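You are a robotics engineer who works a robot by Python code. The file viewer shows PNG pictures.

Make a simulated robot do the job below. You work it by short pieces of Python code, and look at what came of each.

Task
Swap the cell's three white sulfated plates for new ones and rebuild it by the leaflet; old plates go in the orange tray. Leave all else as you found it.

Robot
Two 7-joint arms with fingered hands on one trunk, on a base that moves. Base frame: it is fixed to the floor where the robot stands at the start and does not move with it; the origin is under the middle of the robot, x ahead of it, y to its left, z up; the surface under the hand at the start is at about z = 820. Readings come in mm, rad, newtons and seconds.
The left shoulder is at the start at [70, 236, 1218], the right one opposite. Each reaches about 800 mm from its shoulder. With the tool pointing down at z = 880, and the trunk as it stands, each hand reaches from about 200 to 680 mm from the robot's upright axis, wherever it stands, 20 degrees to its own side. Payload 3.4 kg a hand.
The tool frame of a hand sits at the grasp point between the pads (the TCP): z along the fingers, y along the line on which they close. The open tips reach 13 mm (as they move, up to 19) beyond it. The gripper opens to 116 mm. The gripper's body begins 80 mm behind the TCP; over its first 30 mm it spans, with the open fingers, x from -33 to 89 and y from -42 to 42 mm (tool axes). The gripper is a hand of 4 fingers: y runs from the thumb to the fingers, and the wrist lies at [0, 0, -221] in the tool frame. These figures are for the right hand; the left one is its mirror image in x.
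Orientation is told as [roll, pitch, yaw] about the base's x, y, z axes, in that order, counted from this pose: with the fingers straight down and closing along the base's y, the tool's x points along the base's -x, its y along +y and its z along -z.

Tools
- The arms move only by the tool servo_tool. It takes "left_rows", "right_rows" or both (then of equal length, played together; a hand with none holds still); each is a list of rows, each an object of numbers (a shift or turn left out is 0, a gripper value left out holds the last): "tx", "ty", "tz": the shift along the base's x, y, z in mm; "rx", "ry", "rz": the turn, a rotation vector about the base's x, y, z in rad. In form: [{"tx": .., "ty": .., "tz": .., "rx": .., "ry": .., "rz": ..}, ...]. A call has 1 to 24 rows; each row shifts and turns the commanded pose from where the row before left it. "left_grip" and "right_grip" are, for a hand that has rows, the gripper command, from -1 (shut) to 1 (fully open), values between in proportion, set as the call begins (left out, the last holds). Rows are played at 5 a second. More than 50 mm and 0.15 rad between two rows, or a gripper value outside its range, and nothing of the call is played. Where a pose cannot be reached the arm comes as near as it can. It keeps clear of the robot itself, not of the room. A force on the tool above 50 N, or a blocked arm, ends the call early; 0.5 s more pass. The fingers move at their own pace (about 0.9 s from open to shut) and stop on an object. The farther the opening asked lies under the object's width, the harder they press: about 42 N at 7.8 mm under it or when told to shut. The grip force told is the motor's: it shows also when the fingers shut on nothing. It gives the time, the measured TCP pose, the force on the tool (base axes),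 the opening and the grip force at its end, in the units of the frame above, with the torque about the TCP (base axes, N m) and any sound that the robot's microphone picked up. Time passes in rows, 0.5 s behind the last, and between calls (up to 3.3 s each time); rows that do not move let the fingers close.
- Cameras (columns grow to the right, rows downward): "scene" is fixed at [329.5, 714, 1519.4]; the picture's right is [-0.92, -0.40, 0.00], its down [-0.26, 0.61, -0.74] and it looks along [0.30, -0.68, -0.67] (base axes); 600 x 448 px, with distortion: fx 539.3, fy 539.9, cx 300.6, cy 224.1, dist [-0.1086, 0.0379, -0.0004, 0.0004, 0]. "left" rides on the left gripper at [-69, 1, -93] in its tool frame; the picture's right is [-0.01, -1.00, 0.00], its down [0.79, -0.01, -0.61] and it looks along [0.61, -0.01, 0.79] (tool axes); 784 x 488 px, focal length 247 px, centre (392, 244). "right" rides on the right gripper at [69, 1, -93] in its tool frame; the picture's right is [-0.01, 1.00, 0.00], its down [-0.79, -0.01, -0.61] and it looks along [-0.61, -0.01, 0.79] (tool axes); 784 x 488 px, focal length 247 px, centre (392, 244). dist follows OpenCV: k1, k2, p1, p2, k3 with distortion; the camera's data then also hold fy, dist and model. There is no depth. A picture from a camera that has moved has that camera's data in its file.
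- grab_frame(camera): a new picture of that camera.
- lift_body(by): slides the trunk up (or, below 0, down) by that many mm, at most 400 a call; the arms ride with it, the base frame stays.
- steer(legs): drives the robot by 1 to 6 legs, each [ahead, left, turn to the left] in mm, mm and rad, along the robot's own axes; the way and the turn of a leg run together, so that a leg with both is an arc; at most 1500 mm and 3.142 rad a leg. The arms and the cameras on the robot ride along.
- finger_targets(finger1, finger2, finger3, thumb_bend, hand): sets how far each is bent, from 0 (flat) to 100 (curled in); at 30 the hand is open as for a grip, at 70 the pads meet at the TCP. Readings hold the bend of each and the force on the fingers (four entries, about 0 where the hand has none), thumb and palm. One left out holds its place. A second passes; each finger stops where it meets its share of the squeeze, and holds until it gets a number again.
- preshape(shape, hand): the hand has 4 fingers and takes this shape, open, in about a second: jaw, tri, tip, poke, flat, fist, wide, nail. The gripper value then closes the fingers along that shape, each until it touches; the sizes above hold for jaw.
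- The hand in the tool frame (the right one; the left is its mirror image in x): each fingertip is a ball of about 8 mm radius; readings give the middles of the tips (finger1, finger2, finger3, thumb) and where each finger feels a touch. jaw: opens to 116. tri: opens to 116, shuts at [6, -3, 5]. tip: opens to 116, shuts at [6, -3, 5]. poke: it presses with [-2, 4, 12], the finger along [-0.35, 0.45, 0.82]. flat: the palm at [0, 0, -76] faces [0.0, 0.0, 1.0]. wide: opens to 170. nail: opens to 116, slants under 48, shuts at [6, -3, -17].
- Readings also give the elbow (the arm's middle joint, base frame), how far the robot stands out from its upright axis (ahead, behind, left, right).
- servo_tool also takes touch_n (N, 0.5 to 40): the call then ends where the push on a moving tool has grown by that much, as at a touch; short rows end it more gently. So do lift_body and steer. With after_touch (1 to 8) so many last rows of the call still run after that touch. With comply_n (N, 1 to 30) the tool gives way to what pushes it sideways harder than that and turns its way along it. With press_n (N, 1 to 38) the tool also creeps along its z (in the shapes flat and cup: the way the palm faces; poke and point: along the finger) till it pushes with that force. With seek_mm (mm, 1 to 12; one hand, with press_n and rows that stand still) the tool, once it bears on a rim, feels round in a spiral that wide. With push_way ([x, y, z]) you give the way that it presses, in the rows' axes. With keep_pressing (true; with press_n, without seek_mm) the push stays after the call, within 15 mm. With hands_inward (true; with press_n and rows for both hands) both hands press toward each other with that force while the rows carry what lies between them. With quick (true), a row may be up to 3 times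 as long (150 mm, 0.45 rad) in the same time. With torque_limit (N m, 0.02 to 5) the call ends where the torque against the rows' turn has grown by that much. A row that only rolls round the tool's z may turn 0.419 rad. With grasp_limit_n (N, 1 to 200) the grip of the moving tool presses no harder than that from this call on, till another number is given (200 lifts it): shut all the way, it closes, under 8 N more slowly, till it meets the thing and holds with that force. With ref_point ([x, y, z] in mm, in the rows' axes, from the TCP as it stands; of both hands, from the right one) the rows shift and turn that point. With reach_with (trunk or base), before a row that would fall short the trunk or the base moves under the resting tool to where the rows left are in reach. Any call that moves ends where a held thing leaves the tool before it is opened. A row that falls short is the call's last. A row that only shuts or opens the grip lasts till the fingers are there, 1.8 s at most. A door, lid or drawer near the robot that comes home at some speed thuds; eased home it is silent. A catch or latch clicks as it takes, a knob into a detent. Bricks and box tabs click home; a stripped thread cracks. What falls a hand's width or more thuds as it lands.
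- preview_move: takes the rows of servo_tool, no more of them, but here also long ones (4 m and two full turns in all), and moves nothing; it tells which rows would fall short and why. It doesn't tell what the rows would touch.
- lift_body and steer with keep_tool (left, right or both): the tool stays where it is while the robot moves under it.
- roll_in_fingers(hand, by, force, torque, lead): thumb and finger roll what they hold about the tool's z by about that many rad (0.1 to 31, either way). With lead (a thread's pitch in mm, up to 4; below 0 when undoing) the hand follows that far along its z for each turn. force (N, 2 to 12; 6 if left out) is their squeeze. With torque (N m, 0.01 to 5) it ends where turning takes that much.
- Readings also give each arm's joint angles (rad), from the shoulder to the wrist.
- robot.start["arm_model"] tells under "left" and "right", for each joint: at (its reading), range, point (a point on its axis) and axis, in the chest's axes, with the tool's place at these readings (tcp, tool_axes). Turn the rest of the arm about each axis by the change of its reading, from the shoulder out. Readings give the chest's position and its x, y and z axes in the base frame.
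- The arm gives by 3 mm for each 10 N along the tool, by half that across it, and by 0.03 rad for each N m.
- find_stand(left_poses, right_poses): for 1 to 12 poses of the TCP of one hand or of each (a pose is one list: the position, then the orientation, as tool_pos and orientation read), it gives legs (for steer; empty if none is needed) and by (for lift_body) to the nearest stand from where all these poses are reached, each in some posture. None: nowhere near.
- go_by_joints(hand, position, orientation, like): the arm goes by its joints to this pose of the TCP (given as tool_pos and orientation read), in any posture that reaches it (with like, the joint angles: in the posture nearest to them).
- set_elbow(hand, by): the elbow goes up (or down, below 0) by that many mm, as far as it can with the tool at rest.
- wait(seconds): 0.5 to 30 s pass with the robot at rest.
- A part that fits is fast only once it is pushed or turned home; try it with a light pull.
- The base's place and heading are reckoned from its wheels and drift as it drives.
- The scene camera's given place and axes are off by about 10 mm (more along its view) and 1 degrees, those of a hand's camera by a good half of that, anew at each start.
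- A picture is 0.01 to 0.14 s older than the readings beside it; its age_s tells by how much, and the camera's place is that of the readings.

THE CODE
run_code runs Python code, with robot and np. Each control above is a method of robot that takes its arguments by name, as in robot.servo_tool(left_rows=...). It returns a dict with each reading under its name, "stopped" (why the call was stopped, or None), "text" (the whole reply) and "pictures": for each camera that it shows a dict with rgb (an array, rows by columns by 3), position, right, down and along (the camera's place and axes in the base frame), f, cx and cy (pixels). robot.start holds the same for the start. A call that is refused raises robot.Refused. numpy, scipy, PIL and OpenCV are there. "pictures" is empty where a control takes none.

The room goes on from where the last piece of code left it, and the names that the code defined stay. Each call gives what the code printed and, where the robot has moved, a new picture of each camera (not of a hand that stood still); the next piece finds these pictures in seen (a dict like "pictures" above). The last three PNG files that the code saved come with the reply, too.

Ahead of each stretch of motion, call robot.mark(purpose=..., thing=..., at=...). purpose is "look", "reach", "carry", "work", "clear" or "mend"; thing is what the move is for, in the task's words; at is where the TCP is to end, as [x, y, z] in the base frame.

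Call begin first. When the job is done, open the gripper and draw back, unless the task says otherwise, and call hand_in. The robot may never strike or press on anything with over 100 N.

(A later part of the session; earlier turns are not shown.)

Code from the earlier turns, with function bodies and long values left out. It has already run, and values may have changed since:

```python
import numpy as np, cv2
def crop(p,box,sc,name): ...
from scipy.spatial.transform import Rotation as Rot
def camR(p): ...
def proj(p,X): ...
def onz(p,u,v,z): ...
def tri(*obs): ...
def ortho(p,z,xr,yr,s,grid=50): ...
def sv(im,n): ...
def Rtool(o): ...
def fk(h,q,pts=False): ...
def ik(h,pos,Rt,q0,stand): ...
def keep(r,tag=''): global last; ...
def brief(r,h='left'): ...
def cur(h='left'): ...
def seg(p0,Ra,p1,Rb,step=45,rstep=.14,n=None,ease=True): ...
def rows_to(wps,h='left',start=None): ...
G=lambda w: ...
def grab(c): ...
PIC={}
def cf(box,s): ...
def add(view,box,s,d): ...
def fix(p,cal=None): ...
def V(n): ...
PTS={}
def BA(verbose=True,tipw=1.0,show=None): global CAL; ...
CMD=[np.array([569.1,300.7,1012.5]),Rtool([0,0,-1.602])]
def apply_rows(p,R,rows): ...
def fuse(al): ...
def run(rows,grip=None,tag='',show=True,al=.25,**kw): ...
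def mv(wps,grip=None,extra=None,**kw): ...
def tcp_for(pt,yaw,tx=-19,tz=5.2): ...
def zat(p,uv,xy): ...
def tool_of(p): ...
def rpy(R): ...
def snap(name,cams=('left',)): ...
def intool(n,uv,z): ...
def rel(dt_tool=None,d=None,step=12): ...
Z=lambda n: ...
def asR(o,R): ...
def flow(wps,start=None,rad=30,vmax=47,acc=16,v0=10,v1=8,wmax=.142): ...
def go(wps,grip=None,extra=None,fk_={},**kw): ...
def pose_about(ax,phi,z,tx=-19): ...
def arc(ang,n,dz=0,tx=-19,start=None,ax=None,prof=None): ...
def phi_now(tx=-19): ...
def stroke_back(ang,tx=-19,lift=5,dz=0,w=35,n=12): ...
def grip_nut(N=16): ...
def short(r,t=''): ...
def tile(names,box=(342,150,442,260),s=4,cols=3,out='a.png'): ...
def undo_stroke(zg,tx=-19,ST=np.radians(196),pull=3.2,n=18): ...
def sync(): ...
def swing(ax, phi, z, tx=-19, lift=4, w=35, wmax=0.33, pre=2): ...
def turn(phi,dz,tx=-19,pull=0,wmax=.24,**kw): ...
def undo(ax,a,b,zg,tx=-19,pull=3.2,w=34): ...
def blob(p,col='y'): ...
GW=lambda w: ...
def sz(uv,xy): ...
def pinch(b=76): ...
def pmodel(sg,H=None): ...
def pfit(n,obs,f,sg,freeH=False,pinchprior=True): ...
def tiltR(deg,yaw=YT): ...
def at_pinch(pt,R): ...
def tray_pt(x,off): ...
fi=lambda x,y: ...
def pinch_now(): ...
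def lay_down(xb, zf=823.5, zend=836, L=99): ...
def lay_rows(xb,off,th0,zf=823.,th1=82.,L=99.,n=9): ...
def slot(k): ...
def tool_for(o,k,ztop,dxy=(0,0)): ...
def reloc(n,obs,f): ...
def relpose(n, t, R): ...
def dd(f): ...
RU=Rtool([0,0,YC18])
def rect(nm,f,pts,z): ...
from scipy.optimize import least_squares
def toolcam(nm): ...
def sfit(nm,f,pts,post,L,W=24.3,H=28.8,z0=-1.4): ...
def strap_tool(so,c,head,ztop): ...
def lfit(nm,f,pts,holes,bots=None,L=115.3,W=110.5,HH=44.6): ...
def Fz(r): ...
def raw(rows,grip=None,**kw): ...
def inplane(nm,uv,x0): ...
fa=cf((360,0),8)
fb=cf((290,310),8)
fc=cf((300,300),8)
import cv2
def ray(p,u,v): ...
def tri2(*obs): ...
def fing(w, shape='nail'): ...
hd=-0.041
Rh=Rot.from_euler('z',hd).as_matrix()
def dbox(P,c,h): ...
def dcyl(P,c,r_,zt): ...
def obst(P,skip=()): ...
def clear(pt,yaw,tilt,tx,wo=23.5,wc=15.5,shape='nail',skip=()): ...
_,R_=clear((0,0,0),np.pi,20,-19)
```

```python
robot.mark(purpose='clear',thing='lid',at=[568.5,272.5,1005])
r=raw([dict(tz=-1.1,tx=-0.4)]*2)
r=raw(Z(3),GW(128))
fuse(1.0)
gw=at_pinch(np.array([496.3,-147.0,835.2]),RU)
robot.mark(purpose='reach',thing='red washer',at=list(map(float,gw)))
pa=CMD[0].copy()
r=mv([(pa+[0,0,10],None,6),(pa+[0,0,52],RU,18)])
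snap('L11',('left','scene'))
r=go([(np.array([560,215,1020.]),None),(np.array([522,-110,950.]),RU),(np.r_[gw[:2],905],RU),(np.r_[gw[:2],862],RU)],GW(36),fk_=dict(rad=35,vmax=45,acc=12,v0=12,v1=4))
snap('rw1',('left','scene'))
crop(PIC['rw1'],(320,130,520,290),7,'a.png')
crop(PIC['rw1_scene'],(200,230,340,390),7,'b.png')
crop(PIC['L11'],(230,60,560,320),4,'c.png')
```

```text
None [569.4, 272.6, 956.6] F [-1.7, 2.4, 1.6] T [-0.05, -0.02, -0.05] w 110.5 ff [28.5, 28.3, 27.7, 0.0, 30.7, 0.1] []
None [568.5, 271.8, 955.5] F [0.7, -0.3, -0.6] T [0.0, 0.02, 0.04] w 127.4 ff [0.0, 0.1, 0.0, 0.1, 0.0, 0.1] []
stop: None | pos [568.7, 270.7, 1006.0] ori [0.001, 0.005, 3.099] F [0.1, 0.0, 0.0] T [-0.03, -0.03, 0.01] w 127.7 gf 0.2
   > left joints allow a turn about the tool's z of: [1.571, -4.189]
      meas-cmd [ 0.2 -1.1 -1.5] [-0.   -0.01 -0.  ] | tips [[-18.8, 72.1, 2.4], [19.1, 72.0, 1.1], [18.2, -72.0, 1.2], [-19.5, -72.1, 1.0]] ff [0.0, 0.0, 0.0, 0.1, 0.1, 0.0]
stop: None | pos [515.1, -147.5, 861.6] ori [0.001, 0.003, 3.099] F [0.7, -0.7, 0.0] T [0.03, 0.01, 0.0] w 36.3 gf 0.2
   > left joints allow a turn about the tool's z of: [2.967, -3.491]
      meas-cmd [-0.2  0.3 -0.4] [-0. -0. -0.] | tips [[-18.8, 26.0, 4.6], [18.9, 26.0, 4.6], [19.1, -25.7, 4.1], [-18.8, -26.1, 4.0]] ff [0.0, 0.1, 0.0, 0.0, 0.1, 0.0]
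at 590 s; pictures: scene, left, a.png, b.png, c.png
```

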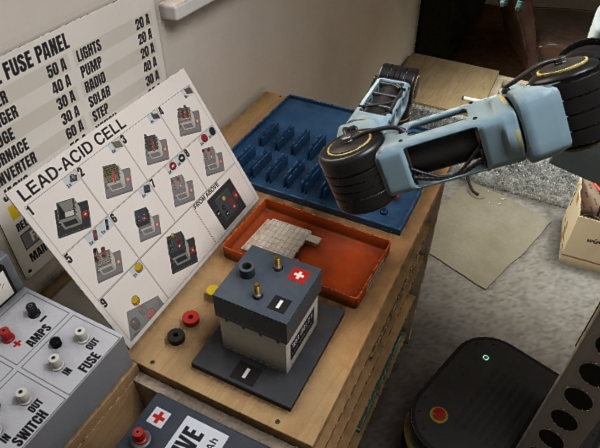

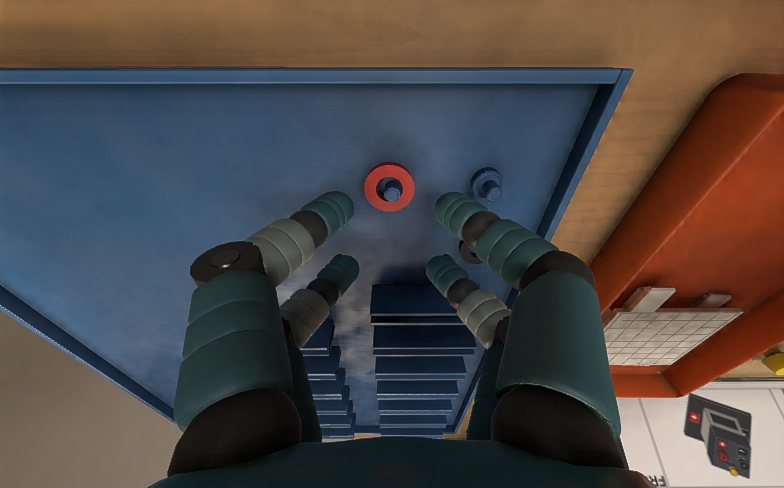

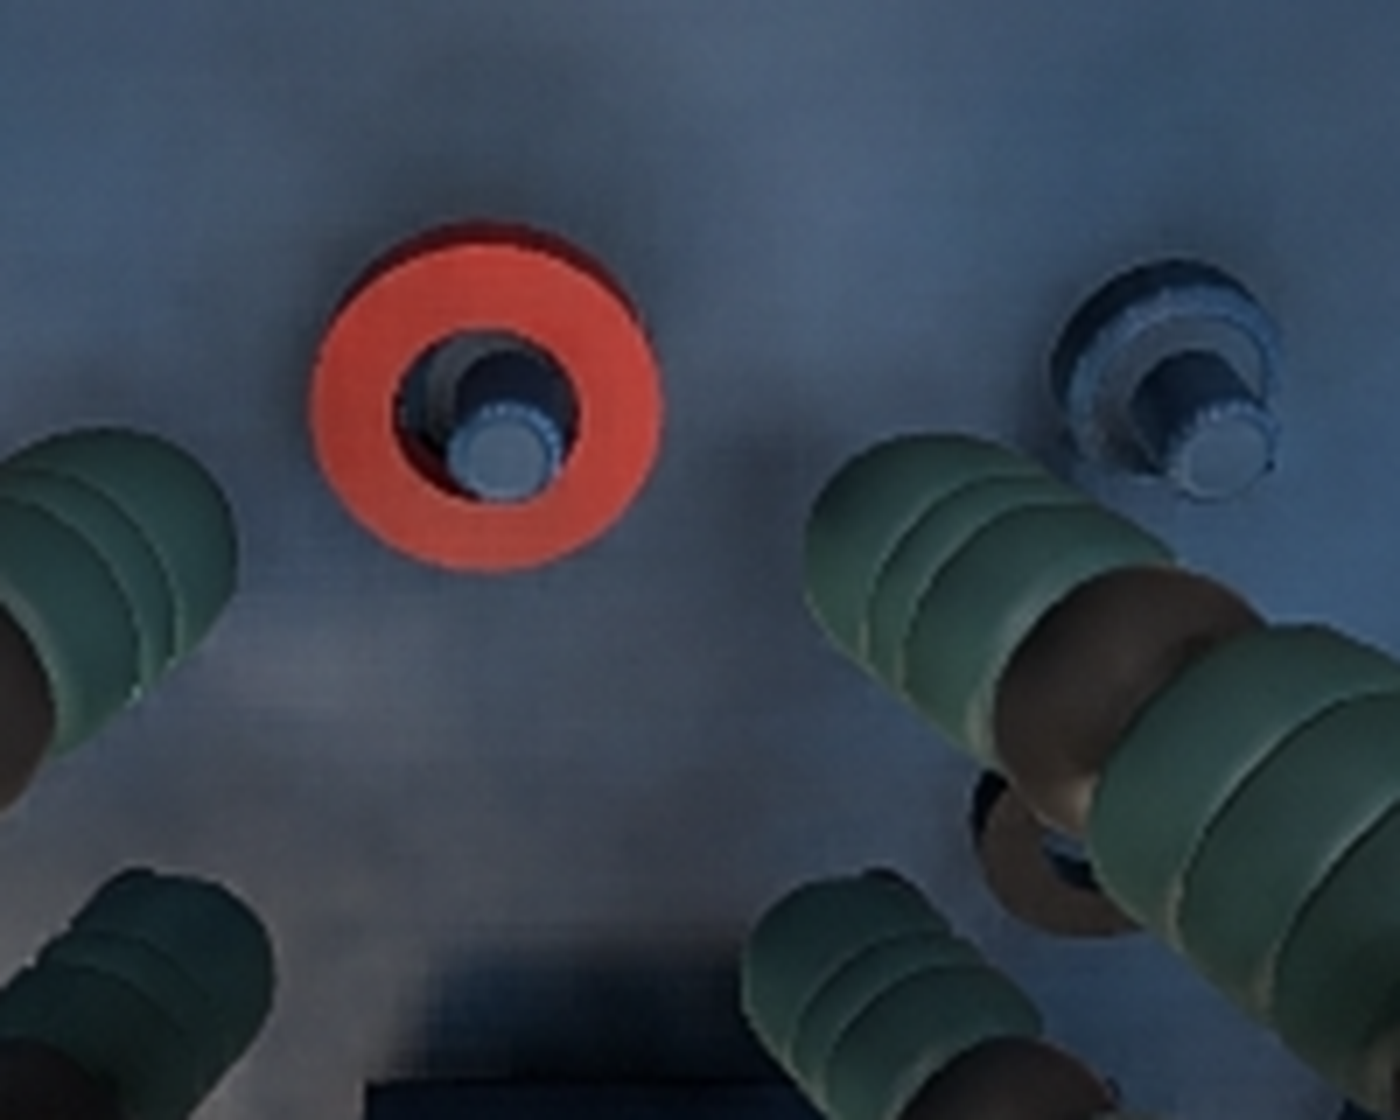

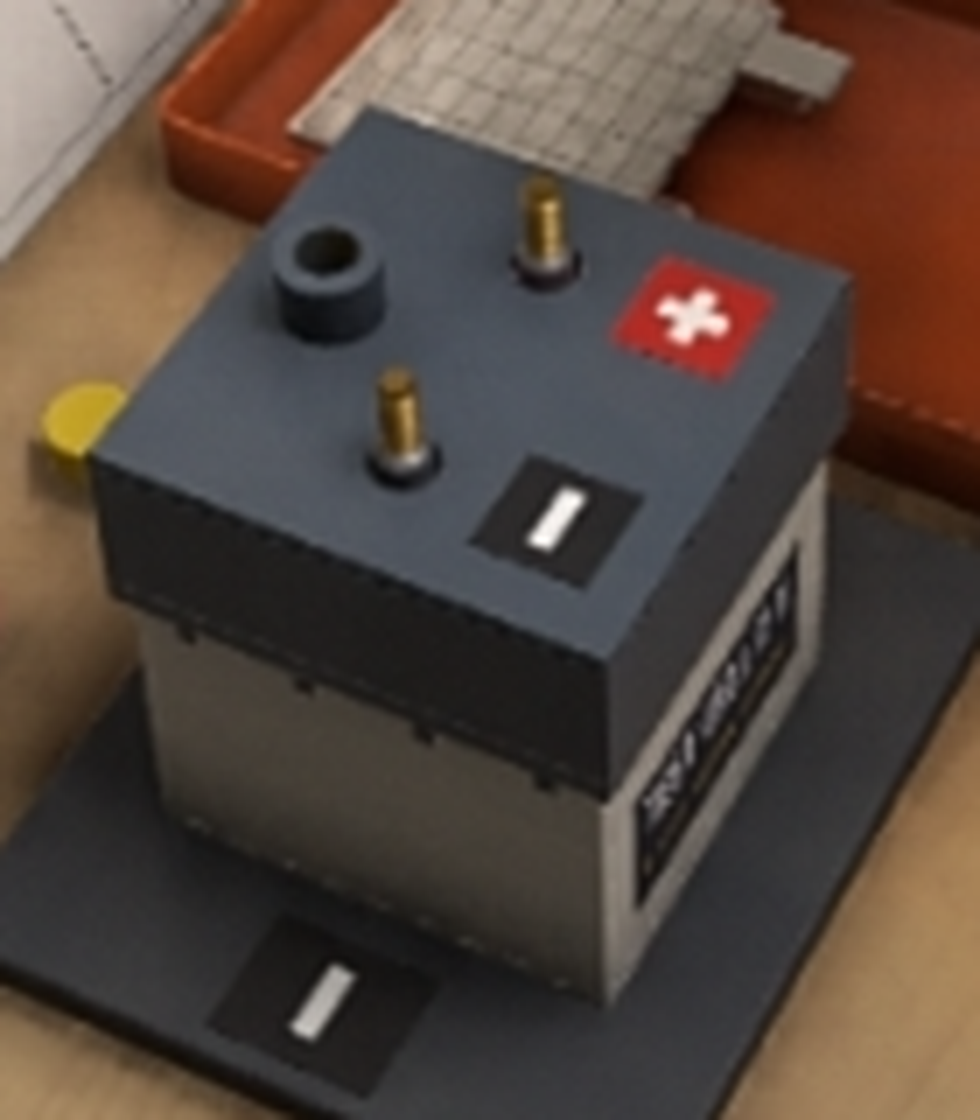

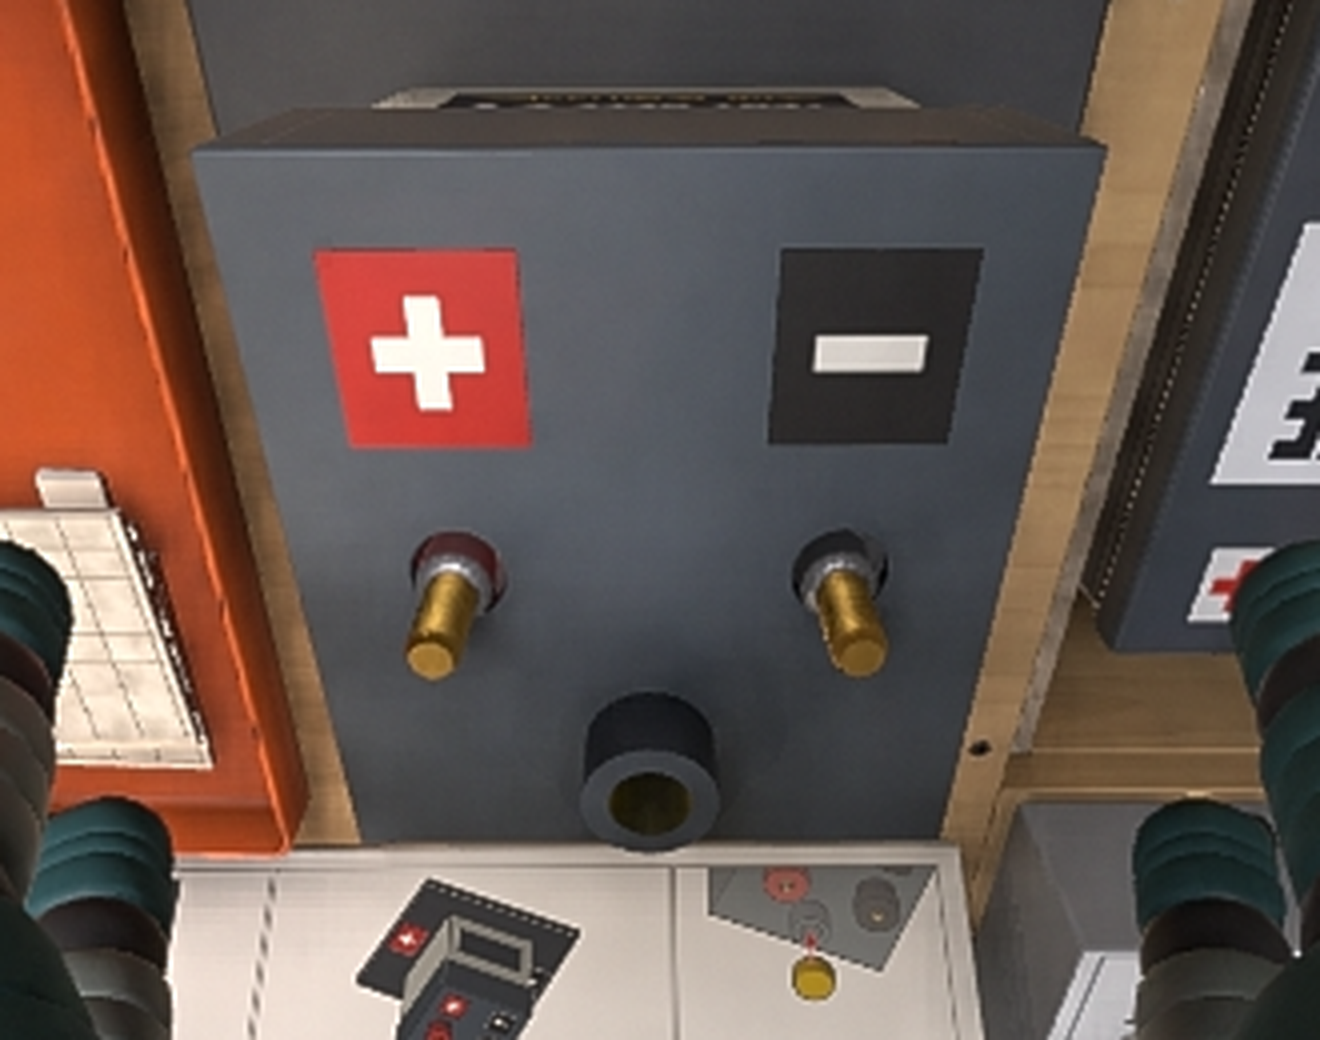

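```python
def circ(nm,f,pts,z):
    P=np.array([intool(nm,f(*uv),z)[0] for uv in pts])[:,:2]
    r_=least_squares(lambda x:np.linalg.norm(P-x[:2],axis=1)-x[2],np.r_[P.mean(0),10])
    X=np.r_[r_.x[:2],z]; pp=PIC[nm]
    print(' circle',X.round(2),'D',(2*r_.x[2]).round(2),'tool',(pp['tR'].T@(X-pp['tp'])).round(2),'res',np.abs(r_.fun).max().round(2))
    return X
f=cf((320,130),7)
for z in (836,837.5,839):
    X=circ('rw1',f,[(310,405),(663,408),(487,243),(487,574)],z); circ('rw1',f,[(392,415),(582,415),(487,329),(487,503)],z)
print(intool('rw1',f(505,455),843.5),intool('rw1',f(1226,455),843.5),PIC['rw1']['tp'],CMD[0])
f=cf((230,60),4)
n=reloc('L11',dict(lid_fr=(192,153),lid_fl=(1107,148),lid_br=(359,843)),f)
print(intool(n,f(431,661),982.5)[0],intool(n,f(862,659),982.5)[0],intool(n,f(650,803),975.5)[0])
```

```text
circle [ 495.99 -147.64  836.  ] D 25.76 tool [-18.58   2.02  24.86] res 0.07
 circle [ 495.98 -147.61  836.  ] D 13.73 tool [-18.59   1.99  24.86] res 0.04
 circle [ 495.28 -147.6   837.5 ] D 25.43 tool [-19.29   2.01  23.36] res 0.07
 circle [ 495.28 -147.57  837.5 ] D 13.56 tool [-19.29   1.98  23.36] res 0.04
 circle [ 494.58 -147.56  839.  ] D 25.1 tool [-19.99   1.99  21.86] res 0.07
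 circle [ 494.57 -147.53  839.  ] D 13.38 tool [-20.     1.96  21.86] res 0.04
(array([ 495.2 , -146.29,  843.5 ]), array([-19.42,   0.69,  17.37])) (array([497.34, -96.48, 843.5 ]), array([-19.47, -49.16,  17.45])) [ 514.61 -146.48  860.89] [ 515.24 -147.71  861.9 ]
 reloc [ 0.21 -0.82 -0.19] [-0.01  0.04 -0.05] res 1.0
[567.32 241.43 982.5 ] [569.72 301.25 982.5 ] [601.18 270.43 975.5 ]
at 590 s; pictures: none, as the robot has not moved
```

```python
tg=np.array([514.2,-149.4,842.0])
r=mv([(tg+[0,0,8],RU,6),(tg,RU,4)],touch_n=3)
snap('rw2',('left',))
crop(PIC['rw2'],(320,150,480,270),9,'a.png')
```

```text
stop: None | pos [514.0, -148.4, 842.0] ori [-0.001, 0.003, 3.099] F [-0.3, -0.1, 0.1] T [0.02, -0.01, 0.01] w 36.3 gf 0.1
   > left joints allow a turn about the tool's z of: [2.967, -3.665]
      meas-cmd [-0.2  1.   0. ] [ 0. -0. -0.] | tips [[-18.8, 26.0, 4.6], [18.9, 26.0, 4.6], [19.1, -25.7, 4.1], [-18.8, -26.1, 4.0]] ff [0.1, 0.0, 0.0, 0.0, 0.0, 0.1]
at 591 s; pictures: scene, left, a.png
```

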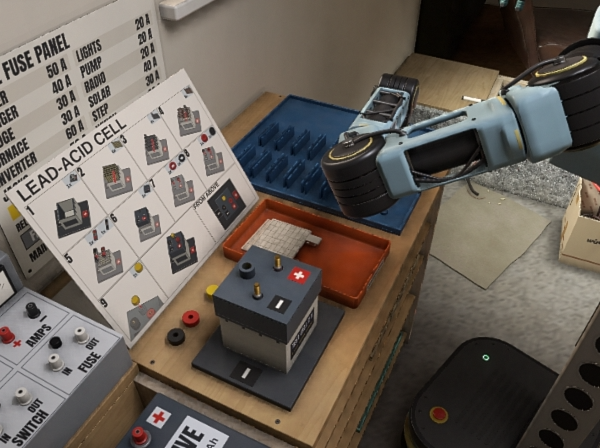

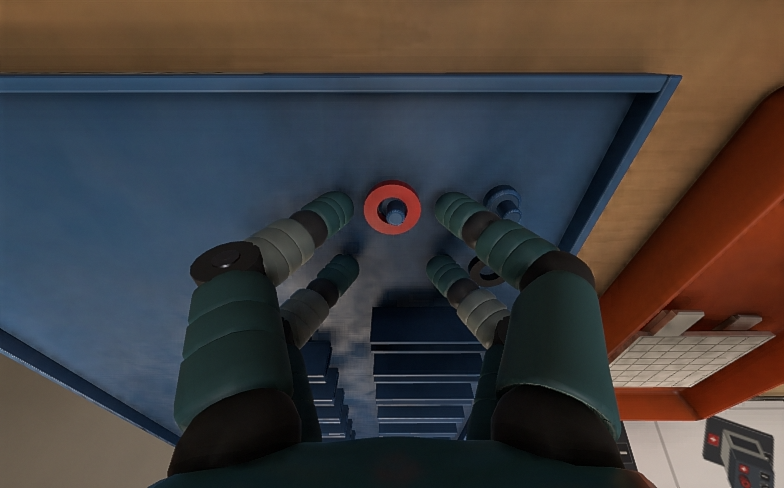

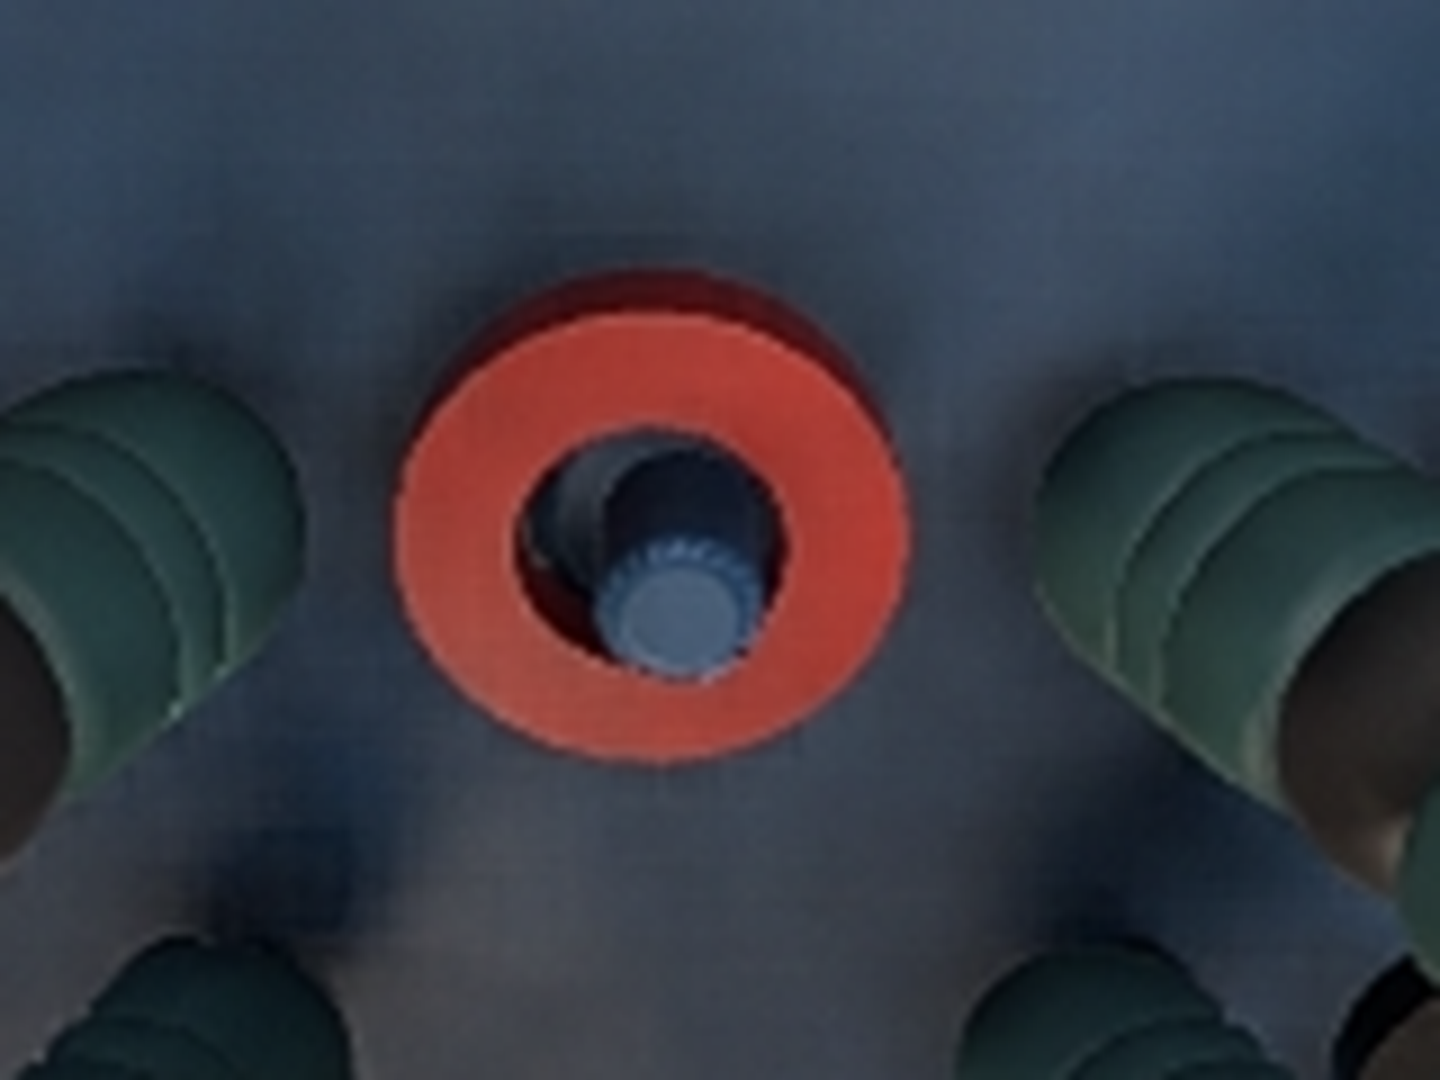

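```python
f=cf((320,150),9)
zt=PIC['rw2']['tp'][2]
for dz in (2,3,4,5):
    X=circ('rw2',f,[(392,530),(911,530),(650,309),(650,766)],zt-dz)
print(inplane('rw2',f(150,530),-19),inplane('rw2',f(1190,540),-19))
```

```text
circle [ 493.84 -147.08  838.96] D 25.08 tool [-19.18   0.59   1.93] res 0.05
 circle [ 494.42 -147.1   837.96] D 25.35 tool [-18.6    0.59   2.93] res 0.05
 circle [ 495.01 -147.13  836.96] D 25.62 tool [-18.02   0.59   3.93] res 0.05
 circle [ 495.59 -147.15  835.96] D 25.89 tool [-17.45   0.59   4.94] res 0.05
[-19.    25.26   4.51] [-19.   -25.78   3.69]
at 591 s; pictures: none, as the robot has not moved
```

```python
r=run([dict(ty=-0.5)]+Z(8),-1,grasp_limit_n=7.5)
snap('rw3',('left',))
robot.mark(purpose='carry',thing='red washer (onto the plus post)',at=[570.6,222.8,973.0])
pa=CMD[0].copy()
if r['left_finger forces'][0]>3:
    r=mv([(pa+[0,0,8],None,4),(pa+[0,0,24],None,8)])
snap('rw4',('left',))
tile(['rw3','rw4'],box=(330,160,455,260),s=7,cols=2,out='a.png')
```

```text
stop: None | pos [513.9, -148.3, 841.9] ori [0.001, 0.003, 3.099] F [-0.1, 0.3, 0.3] T [0.01, 0.01, 0.03] w 16.0 gf 7.2
   > left joints allow a turn about the tool's z of: [2.967, -3.665]
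      meas-cmd [-0.3  1.3 -0.1] [-0. -0. -0.] | tips [[-19.2, 16.3, 3.9], [18.5, 6.4, 3.4], [19.1, -6.3, 2.5], [-19.3, -19.3, 4.0]] ff [6.4, 0.1, 0.0, 0.0, 6.5, 0.1]
stop: None | pos [515.0, -148.8, 865.0] ori [0.001, 0.005, 3.099] F [-0.3, 0.5, 0.9] T [0.01, 0.01, 0.02] w 16.0 gf 7.6
   > left joints allow a turn about the tool's z of: [2.967, -3.491]
      meas-cmd [ 0.9  0.5 -1. ] [-0. -0. -0.] | tips [[-19.2, 16.3, 3.9], [18.5, 6.4, 3.4], [19.1, -6.3, 2.5], [-19.3, -19.3, 4.0]] ff [6.4, 0.0, 0.1, 0.1, 6.4, 0.0]
at 595 s; pictures: scene, left, a.png
```

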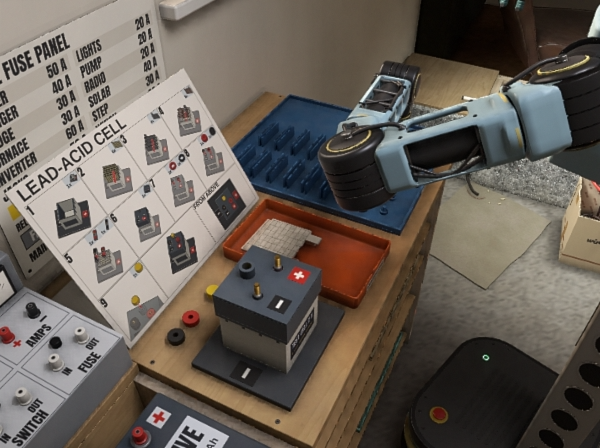

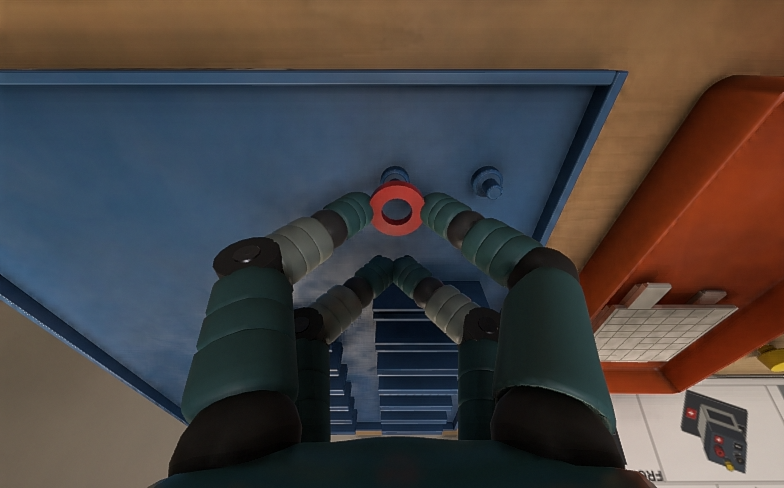

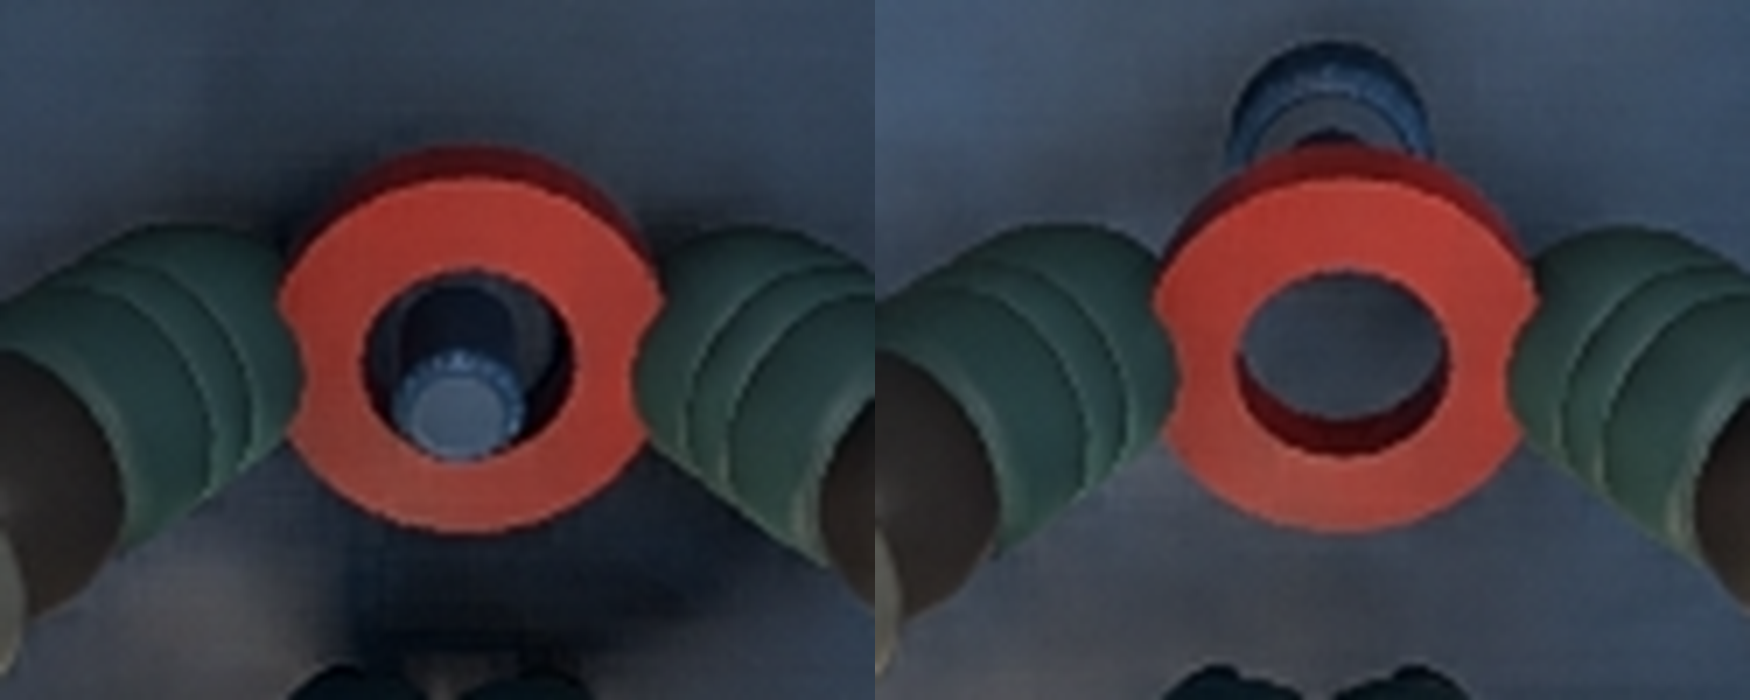

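```python
f=cf((330,160),7)
X=circ('rw4',f,[(1236-875,365),(1452-875,365),(1344-875,270),(1344-875,460)],PIC['rw4']['tp'][2]-2)
wt=PIC['rw4']['tR'].T@(X-PIC['rw4']['tp']); print(wt)
PR=np.array([567.2,241.4]); PB=np.array([569.6,301.4])
Rr=Rtool([0,0,np.radians(100)])
t=np.r_[PR,992.5]-Rr@wt; print(t)
pa=CMD[0].copy()
r=go([(pa+[0,0,50],None),(np.array([550,60,1005.]),Rtool([0,0,np.radians(130)])),(np.r_[t[0],t[1]-25,1016],Rr),(t+[0,0,12],Rr),(t,Rr)],fk_=dict(rad=25,vmax=36,acc=8,v0=6,v1=3))
snap('rw5',('left','scene'))
crop(PIC['rw5'],(300,110,500,270),8,'a.png')
crop(PIC['rw5_scene'],(200,200,340,380),6,'b.png')
```

```text
circle [ 494.69 -145.44  863.88] D 13.51 tool [-18.62  -1.41   1.95] res 0.04
[-18.62  -1.41   1.95]
[569.04 222.82 994.45]
stop: None | pos [568.7, 224.9, 994.9] ori [-0.004, -0.008, 1.746] F [0.2, 0.3, 1.0] T [0.01, -0.02, -0.01] w 16.0 gf 7.4
   > left joints allow a turn about the tool's z of: [0.524, -5.411]
      meas-cmd [-0.3  2.1  0.4] [ 0.01 -0.    0.  ] | tips [[-19.2, 16.3, 3.9], [18.5, 6.4, 3.4], [19.1, -6.3, 2.5], [-19.3, -19.3, 4.0]] ff [6.3, 0.0, 0.0, 0.0, 6.3, 0.1]
at 600 s; pictures: scene, left, a.png, b.png
```

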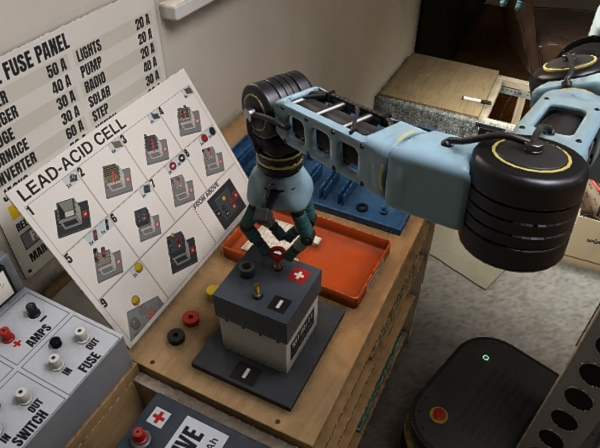

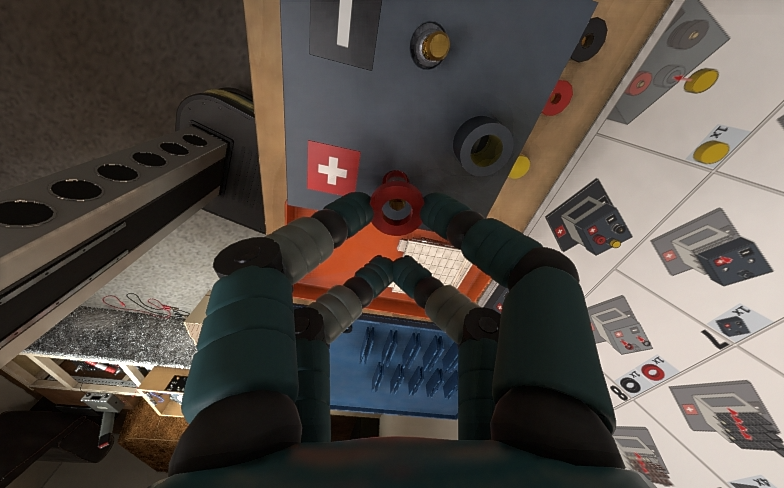

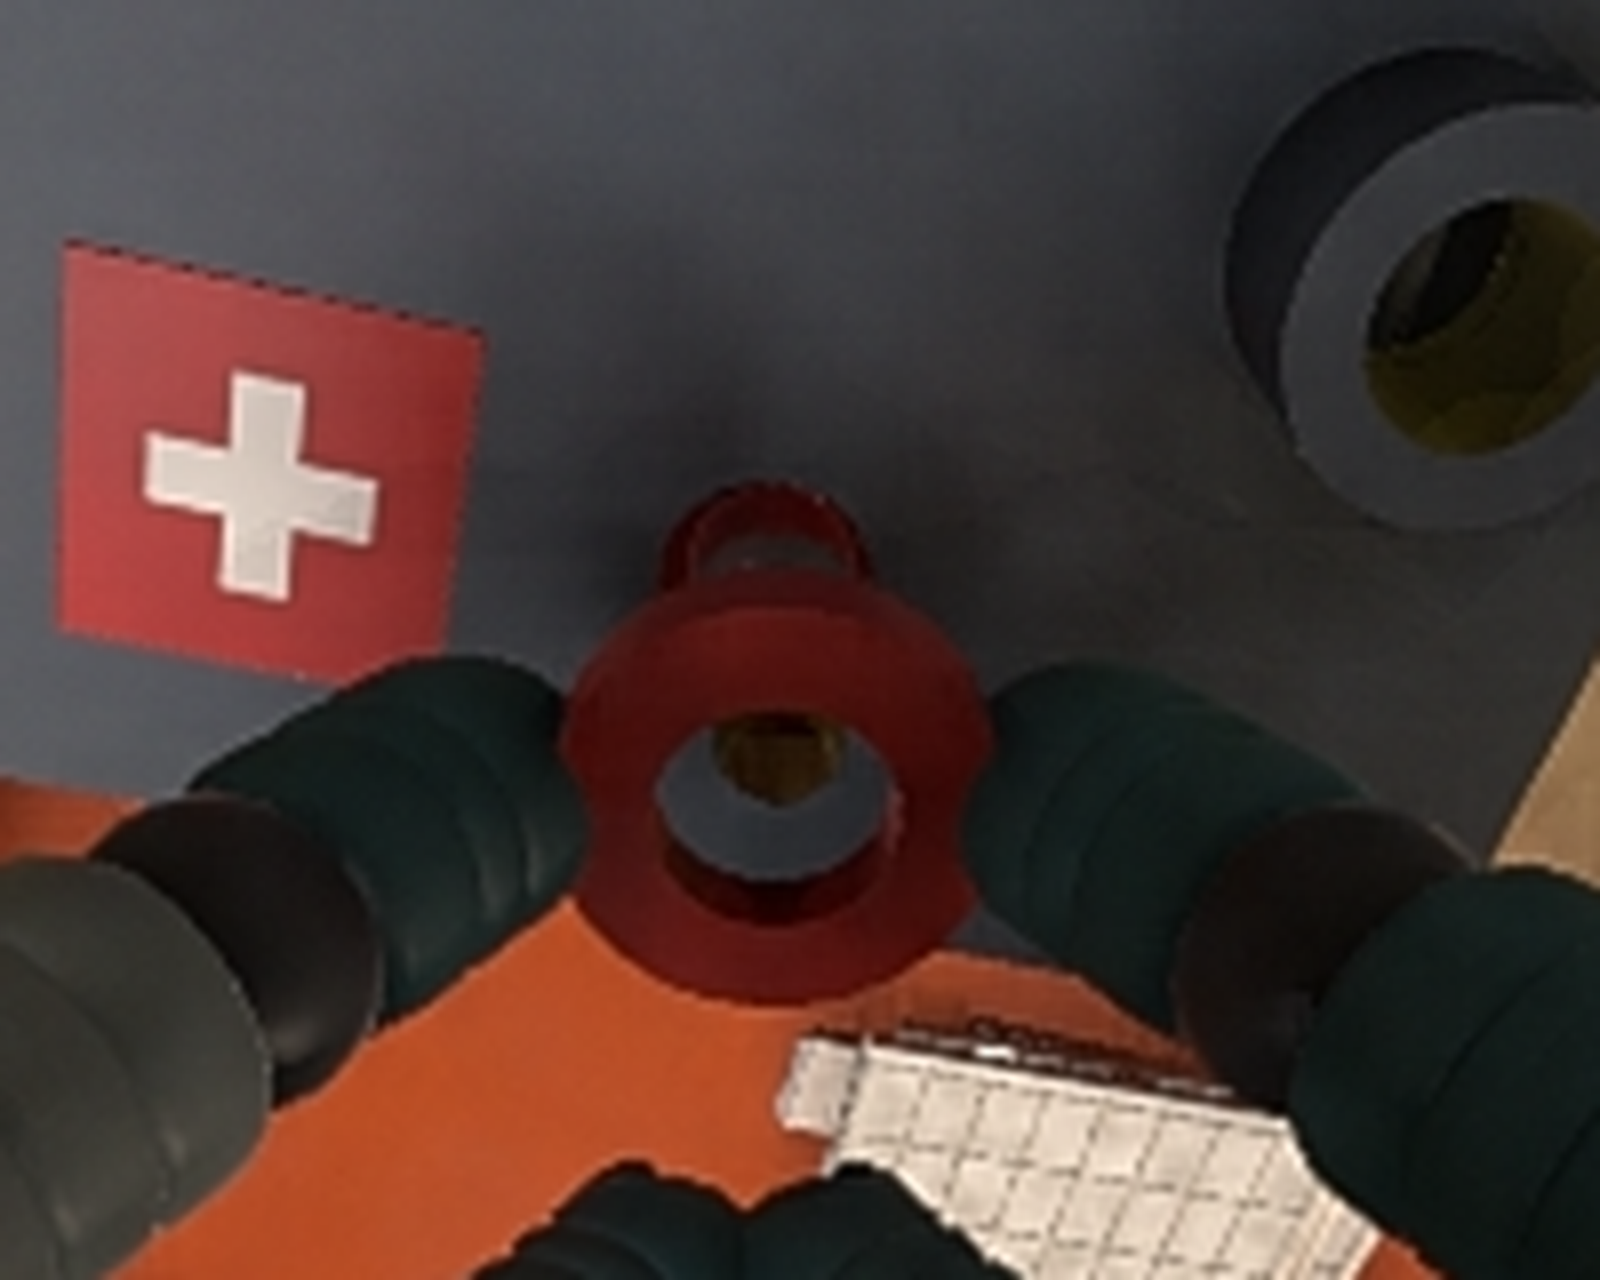

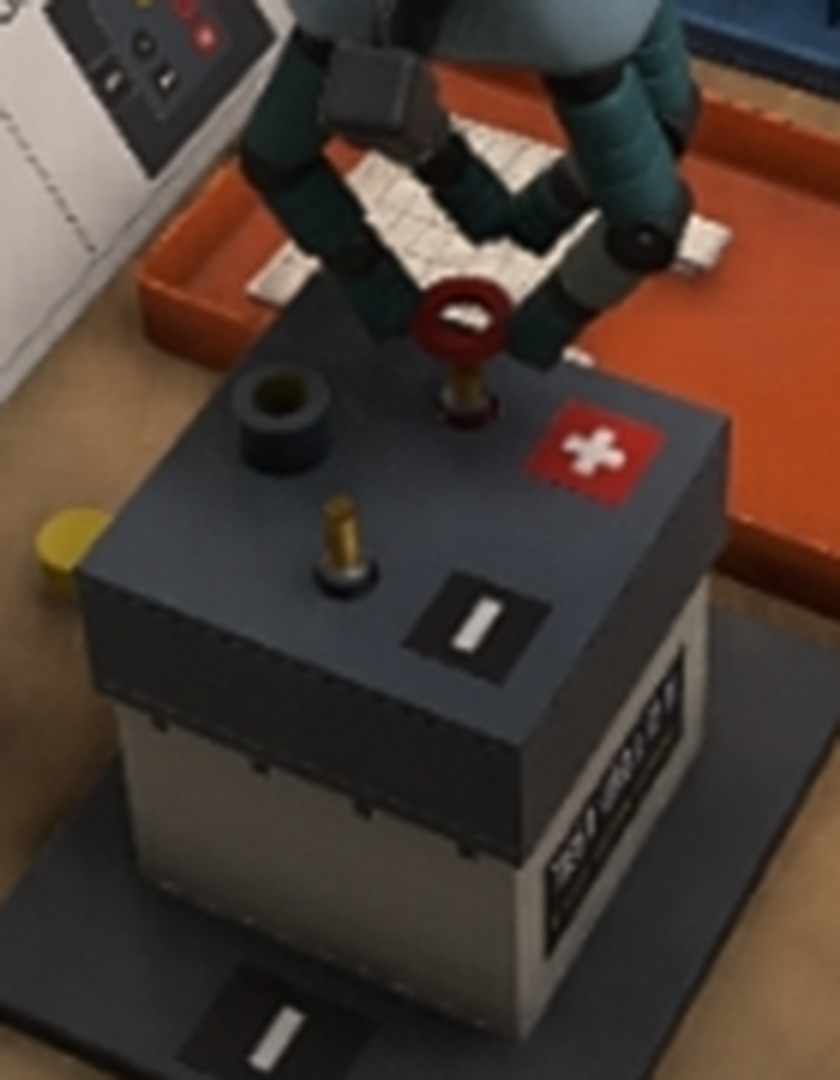

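```python
f=cf((300,110),8)
pp=PIC['rw5']
Xw=circ('rw5',f,[(655,820),(902,820),(778,711),(778,925)],pp['tp'][2]-2)
Xp=intool('rw5',f(780,758),982.5)[0]; print(Xp,Xp-Xw,pp['tp'],CMD[0])
d=(Xp-Xw)[:2]
assert np.linalg.norm(d)<4
pa=CMD[0].copy(); q=np.r_[pa[:2]+d*0.7,0]
r=mv([(q+[0,0,990],None,3),(q+[0,0,976],None,4)],touch_n=2.5)
snap('rw6',('left',))
crop(PIC['rw6'],(330,150,470,270),10,'a.png')
```

```text
circle [567.46 242.   992.58] D 13.41 tool [-18.45  -1.56   2.17] res 0.04
[568.03 240.64 982.5 ] [  0.57  -1.36 -10.08] [569.14 223.54 994.58] [568.96 223.34 994.57]
stop: None | pos [569.8, 222.3, 974.0] ori [-0.002, -0.006, 1.746] F [0.2, -0.1, 0.4] T [-0.02, -0.02, 0.0] w 16.0 gf 7.4
   > left joints allow a turn about the tool's z of: [0.524, -5.411]
      meas-cmd [ 0.4 -0.1 -2. ] [ 0. -0.  0.] | tips [[-19.2, 16.3, 3.9], [18.5, 6.4, 3.4], [19.1, -6.3, 2.5], [-19.3, -19.3, 4.0]] ff [6.4, 0.0, 0.0, 0.1, 6.4, 0.0]
at 601 s; pictures: scene, left, a.png
```

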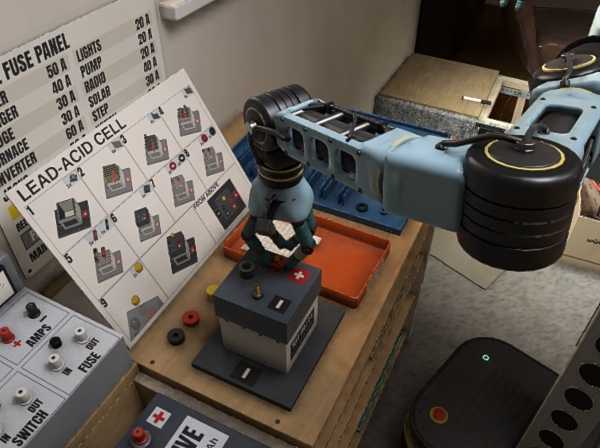

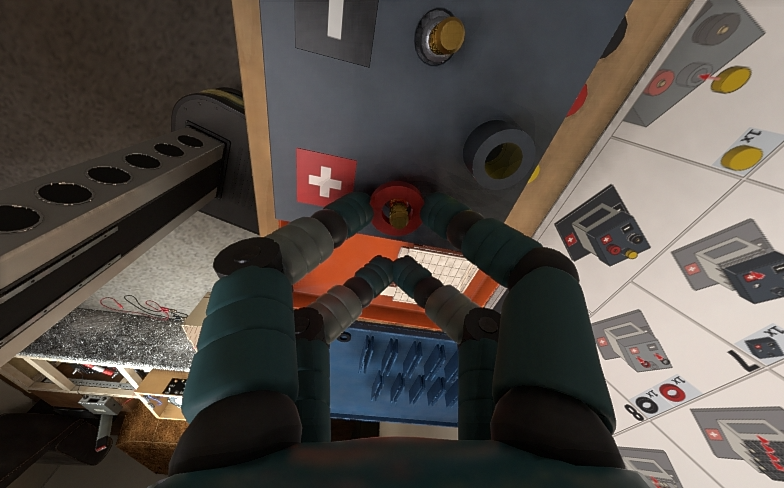

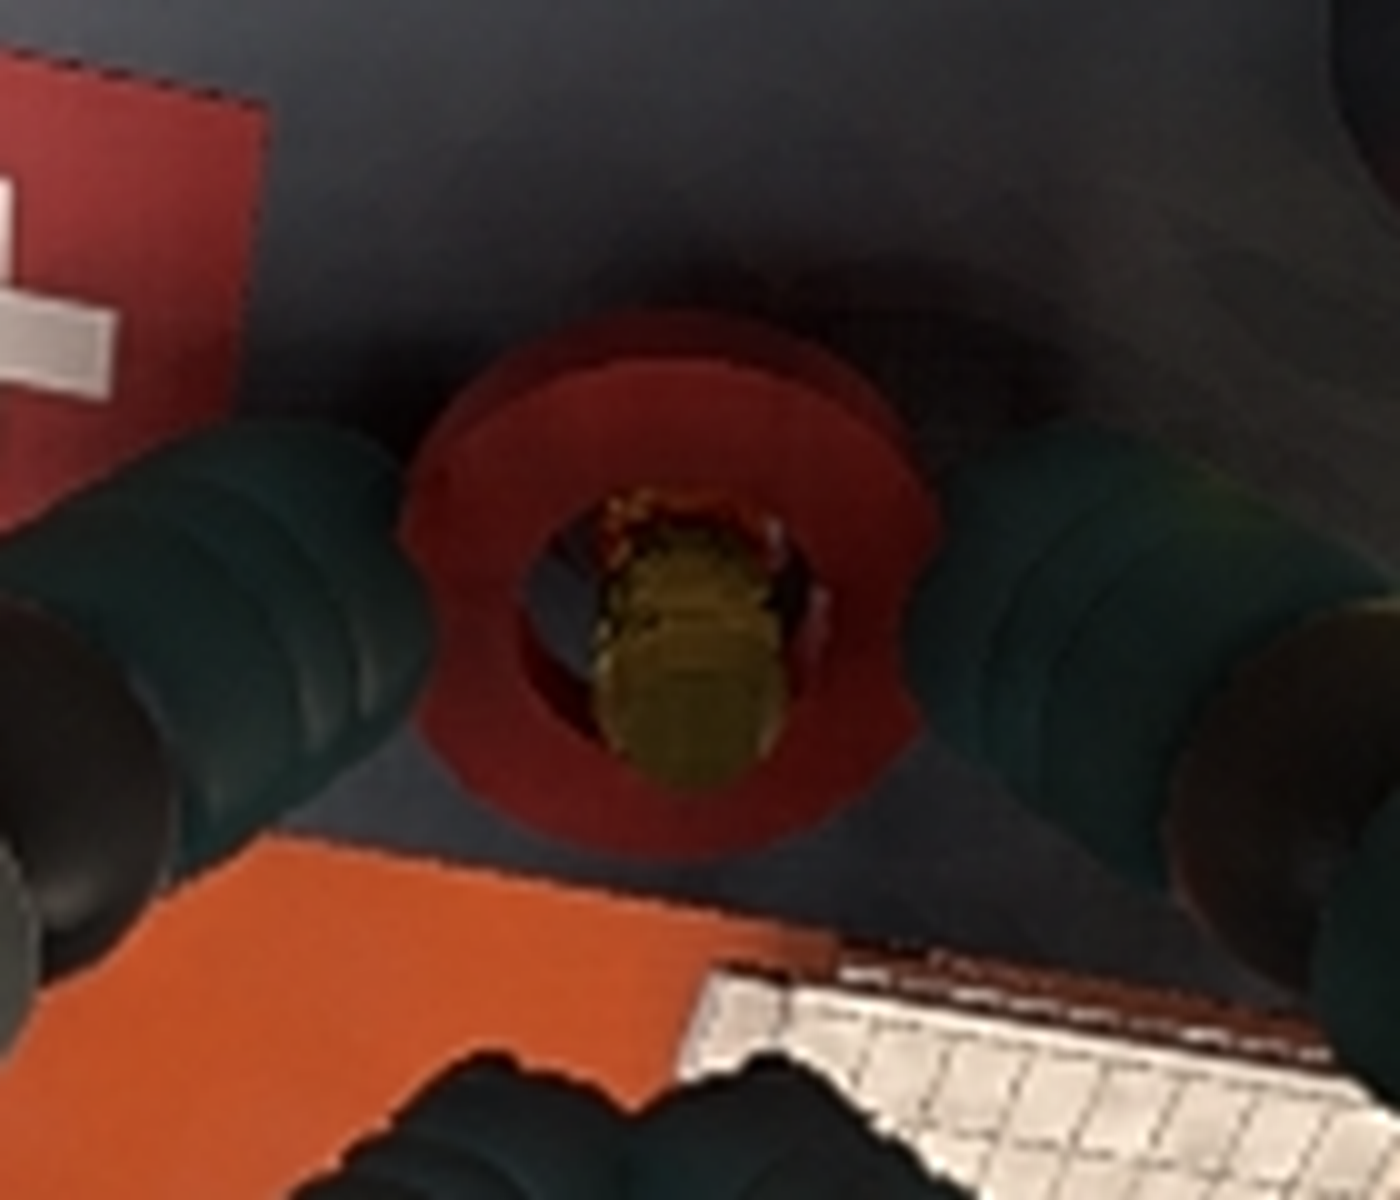

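```python
pa=CMD[0].copy()
r=mv([(np.r_[pa[0]+0.5,pa[1]+0.1,971.5],None,1.5)],touch_n=1.5)
robot.mark(purpose='clear',thing='red washer',at=[569.8,222.3,1005])
r=run(Z(3),GW(34))
snap('rw7',('left',))
crop(PIC['rw7'],(330,150,470,270),10,'a.png')
```

```text
stop: stopped in row 3 (left hand): the force on the tool changed by as much as was asked; the commanded pose now lies on the row's line, as far along as the tool got | pos [569.7, 221.2, 972.6] ori [-0.002, -0.008, 1.746] F [-0.6, 0.1, -0.2] T [-0.02, 0.0, 0.01] w 16.9 gf 7.3
   > left joints allow a turn about the tool's z of: [0.524, -5.411]
   > stopped in row 3 (left hand): the force on the tool changed by as much as was asked; the commanded pose now lies on the row's line, as far along as the tool got
      meas-cmd [-0.3 -1.3  1.1] [0.01 0.   0.  ] | tips [[-19.0, 15.4, 3.8], [18.5, 6.4, 3.4], [19.1, -6.3, 2.5], [-19.3, -19.3, 4.0]] ff [6.8, 0.0, 0.1, 0.1, 6.9, 0.0]
stop: None | pos [569.2, 223.4, 972.3] ori [-0.002, -0.008, 1.746] F [-0.2, 0.0, 0.5] T [0.0, -0.01, -0.02] w 31.6 gf 0.0
   > left joints allow a turn about the tool's z of: [0.524, -5.411]
      meas-cmd [-0.5  2.2 -0.3] [ 0. -0. -0.] | tips [[-18.5, 22.6, 4.0], [18.7, 20.4, 4.1], [19.6, -20.1, 2.4], [-18.6, -22.6, 4.2]] ff [0.0, 0.1, 0.0, 0.1, 0.0, 0.1]
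at 605 s; pictures: scene, left, a.png
```

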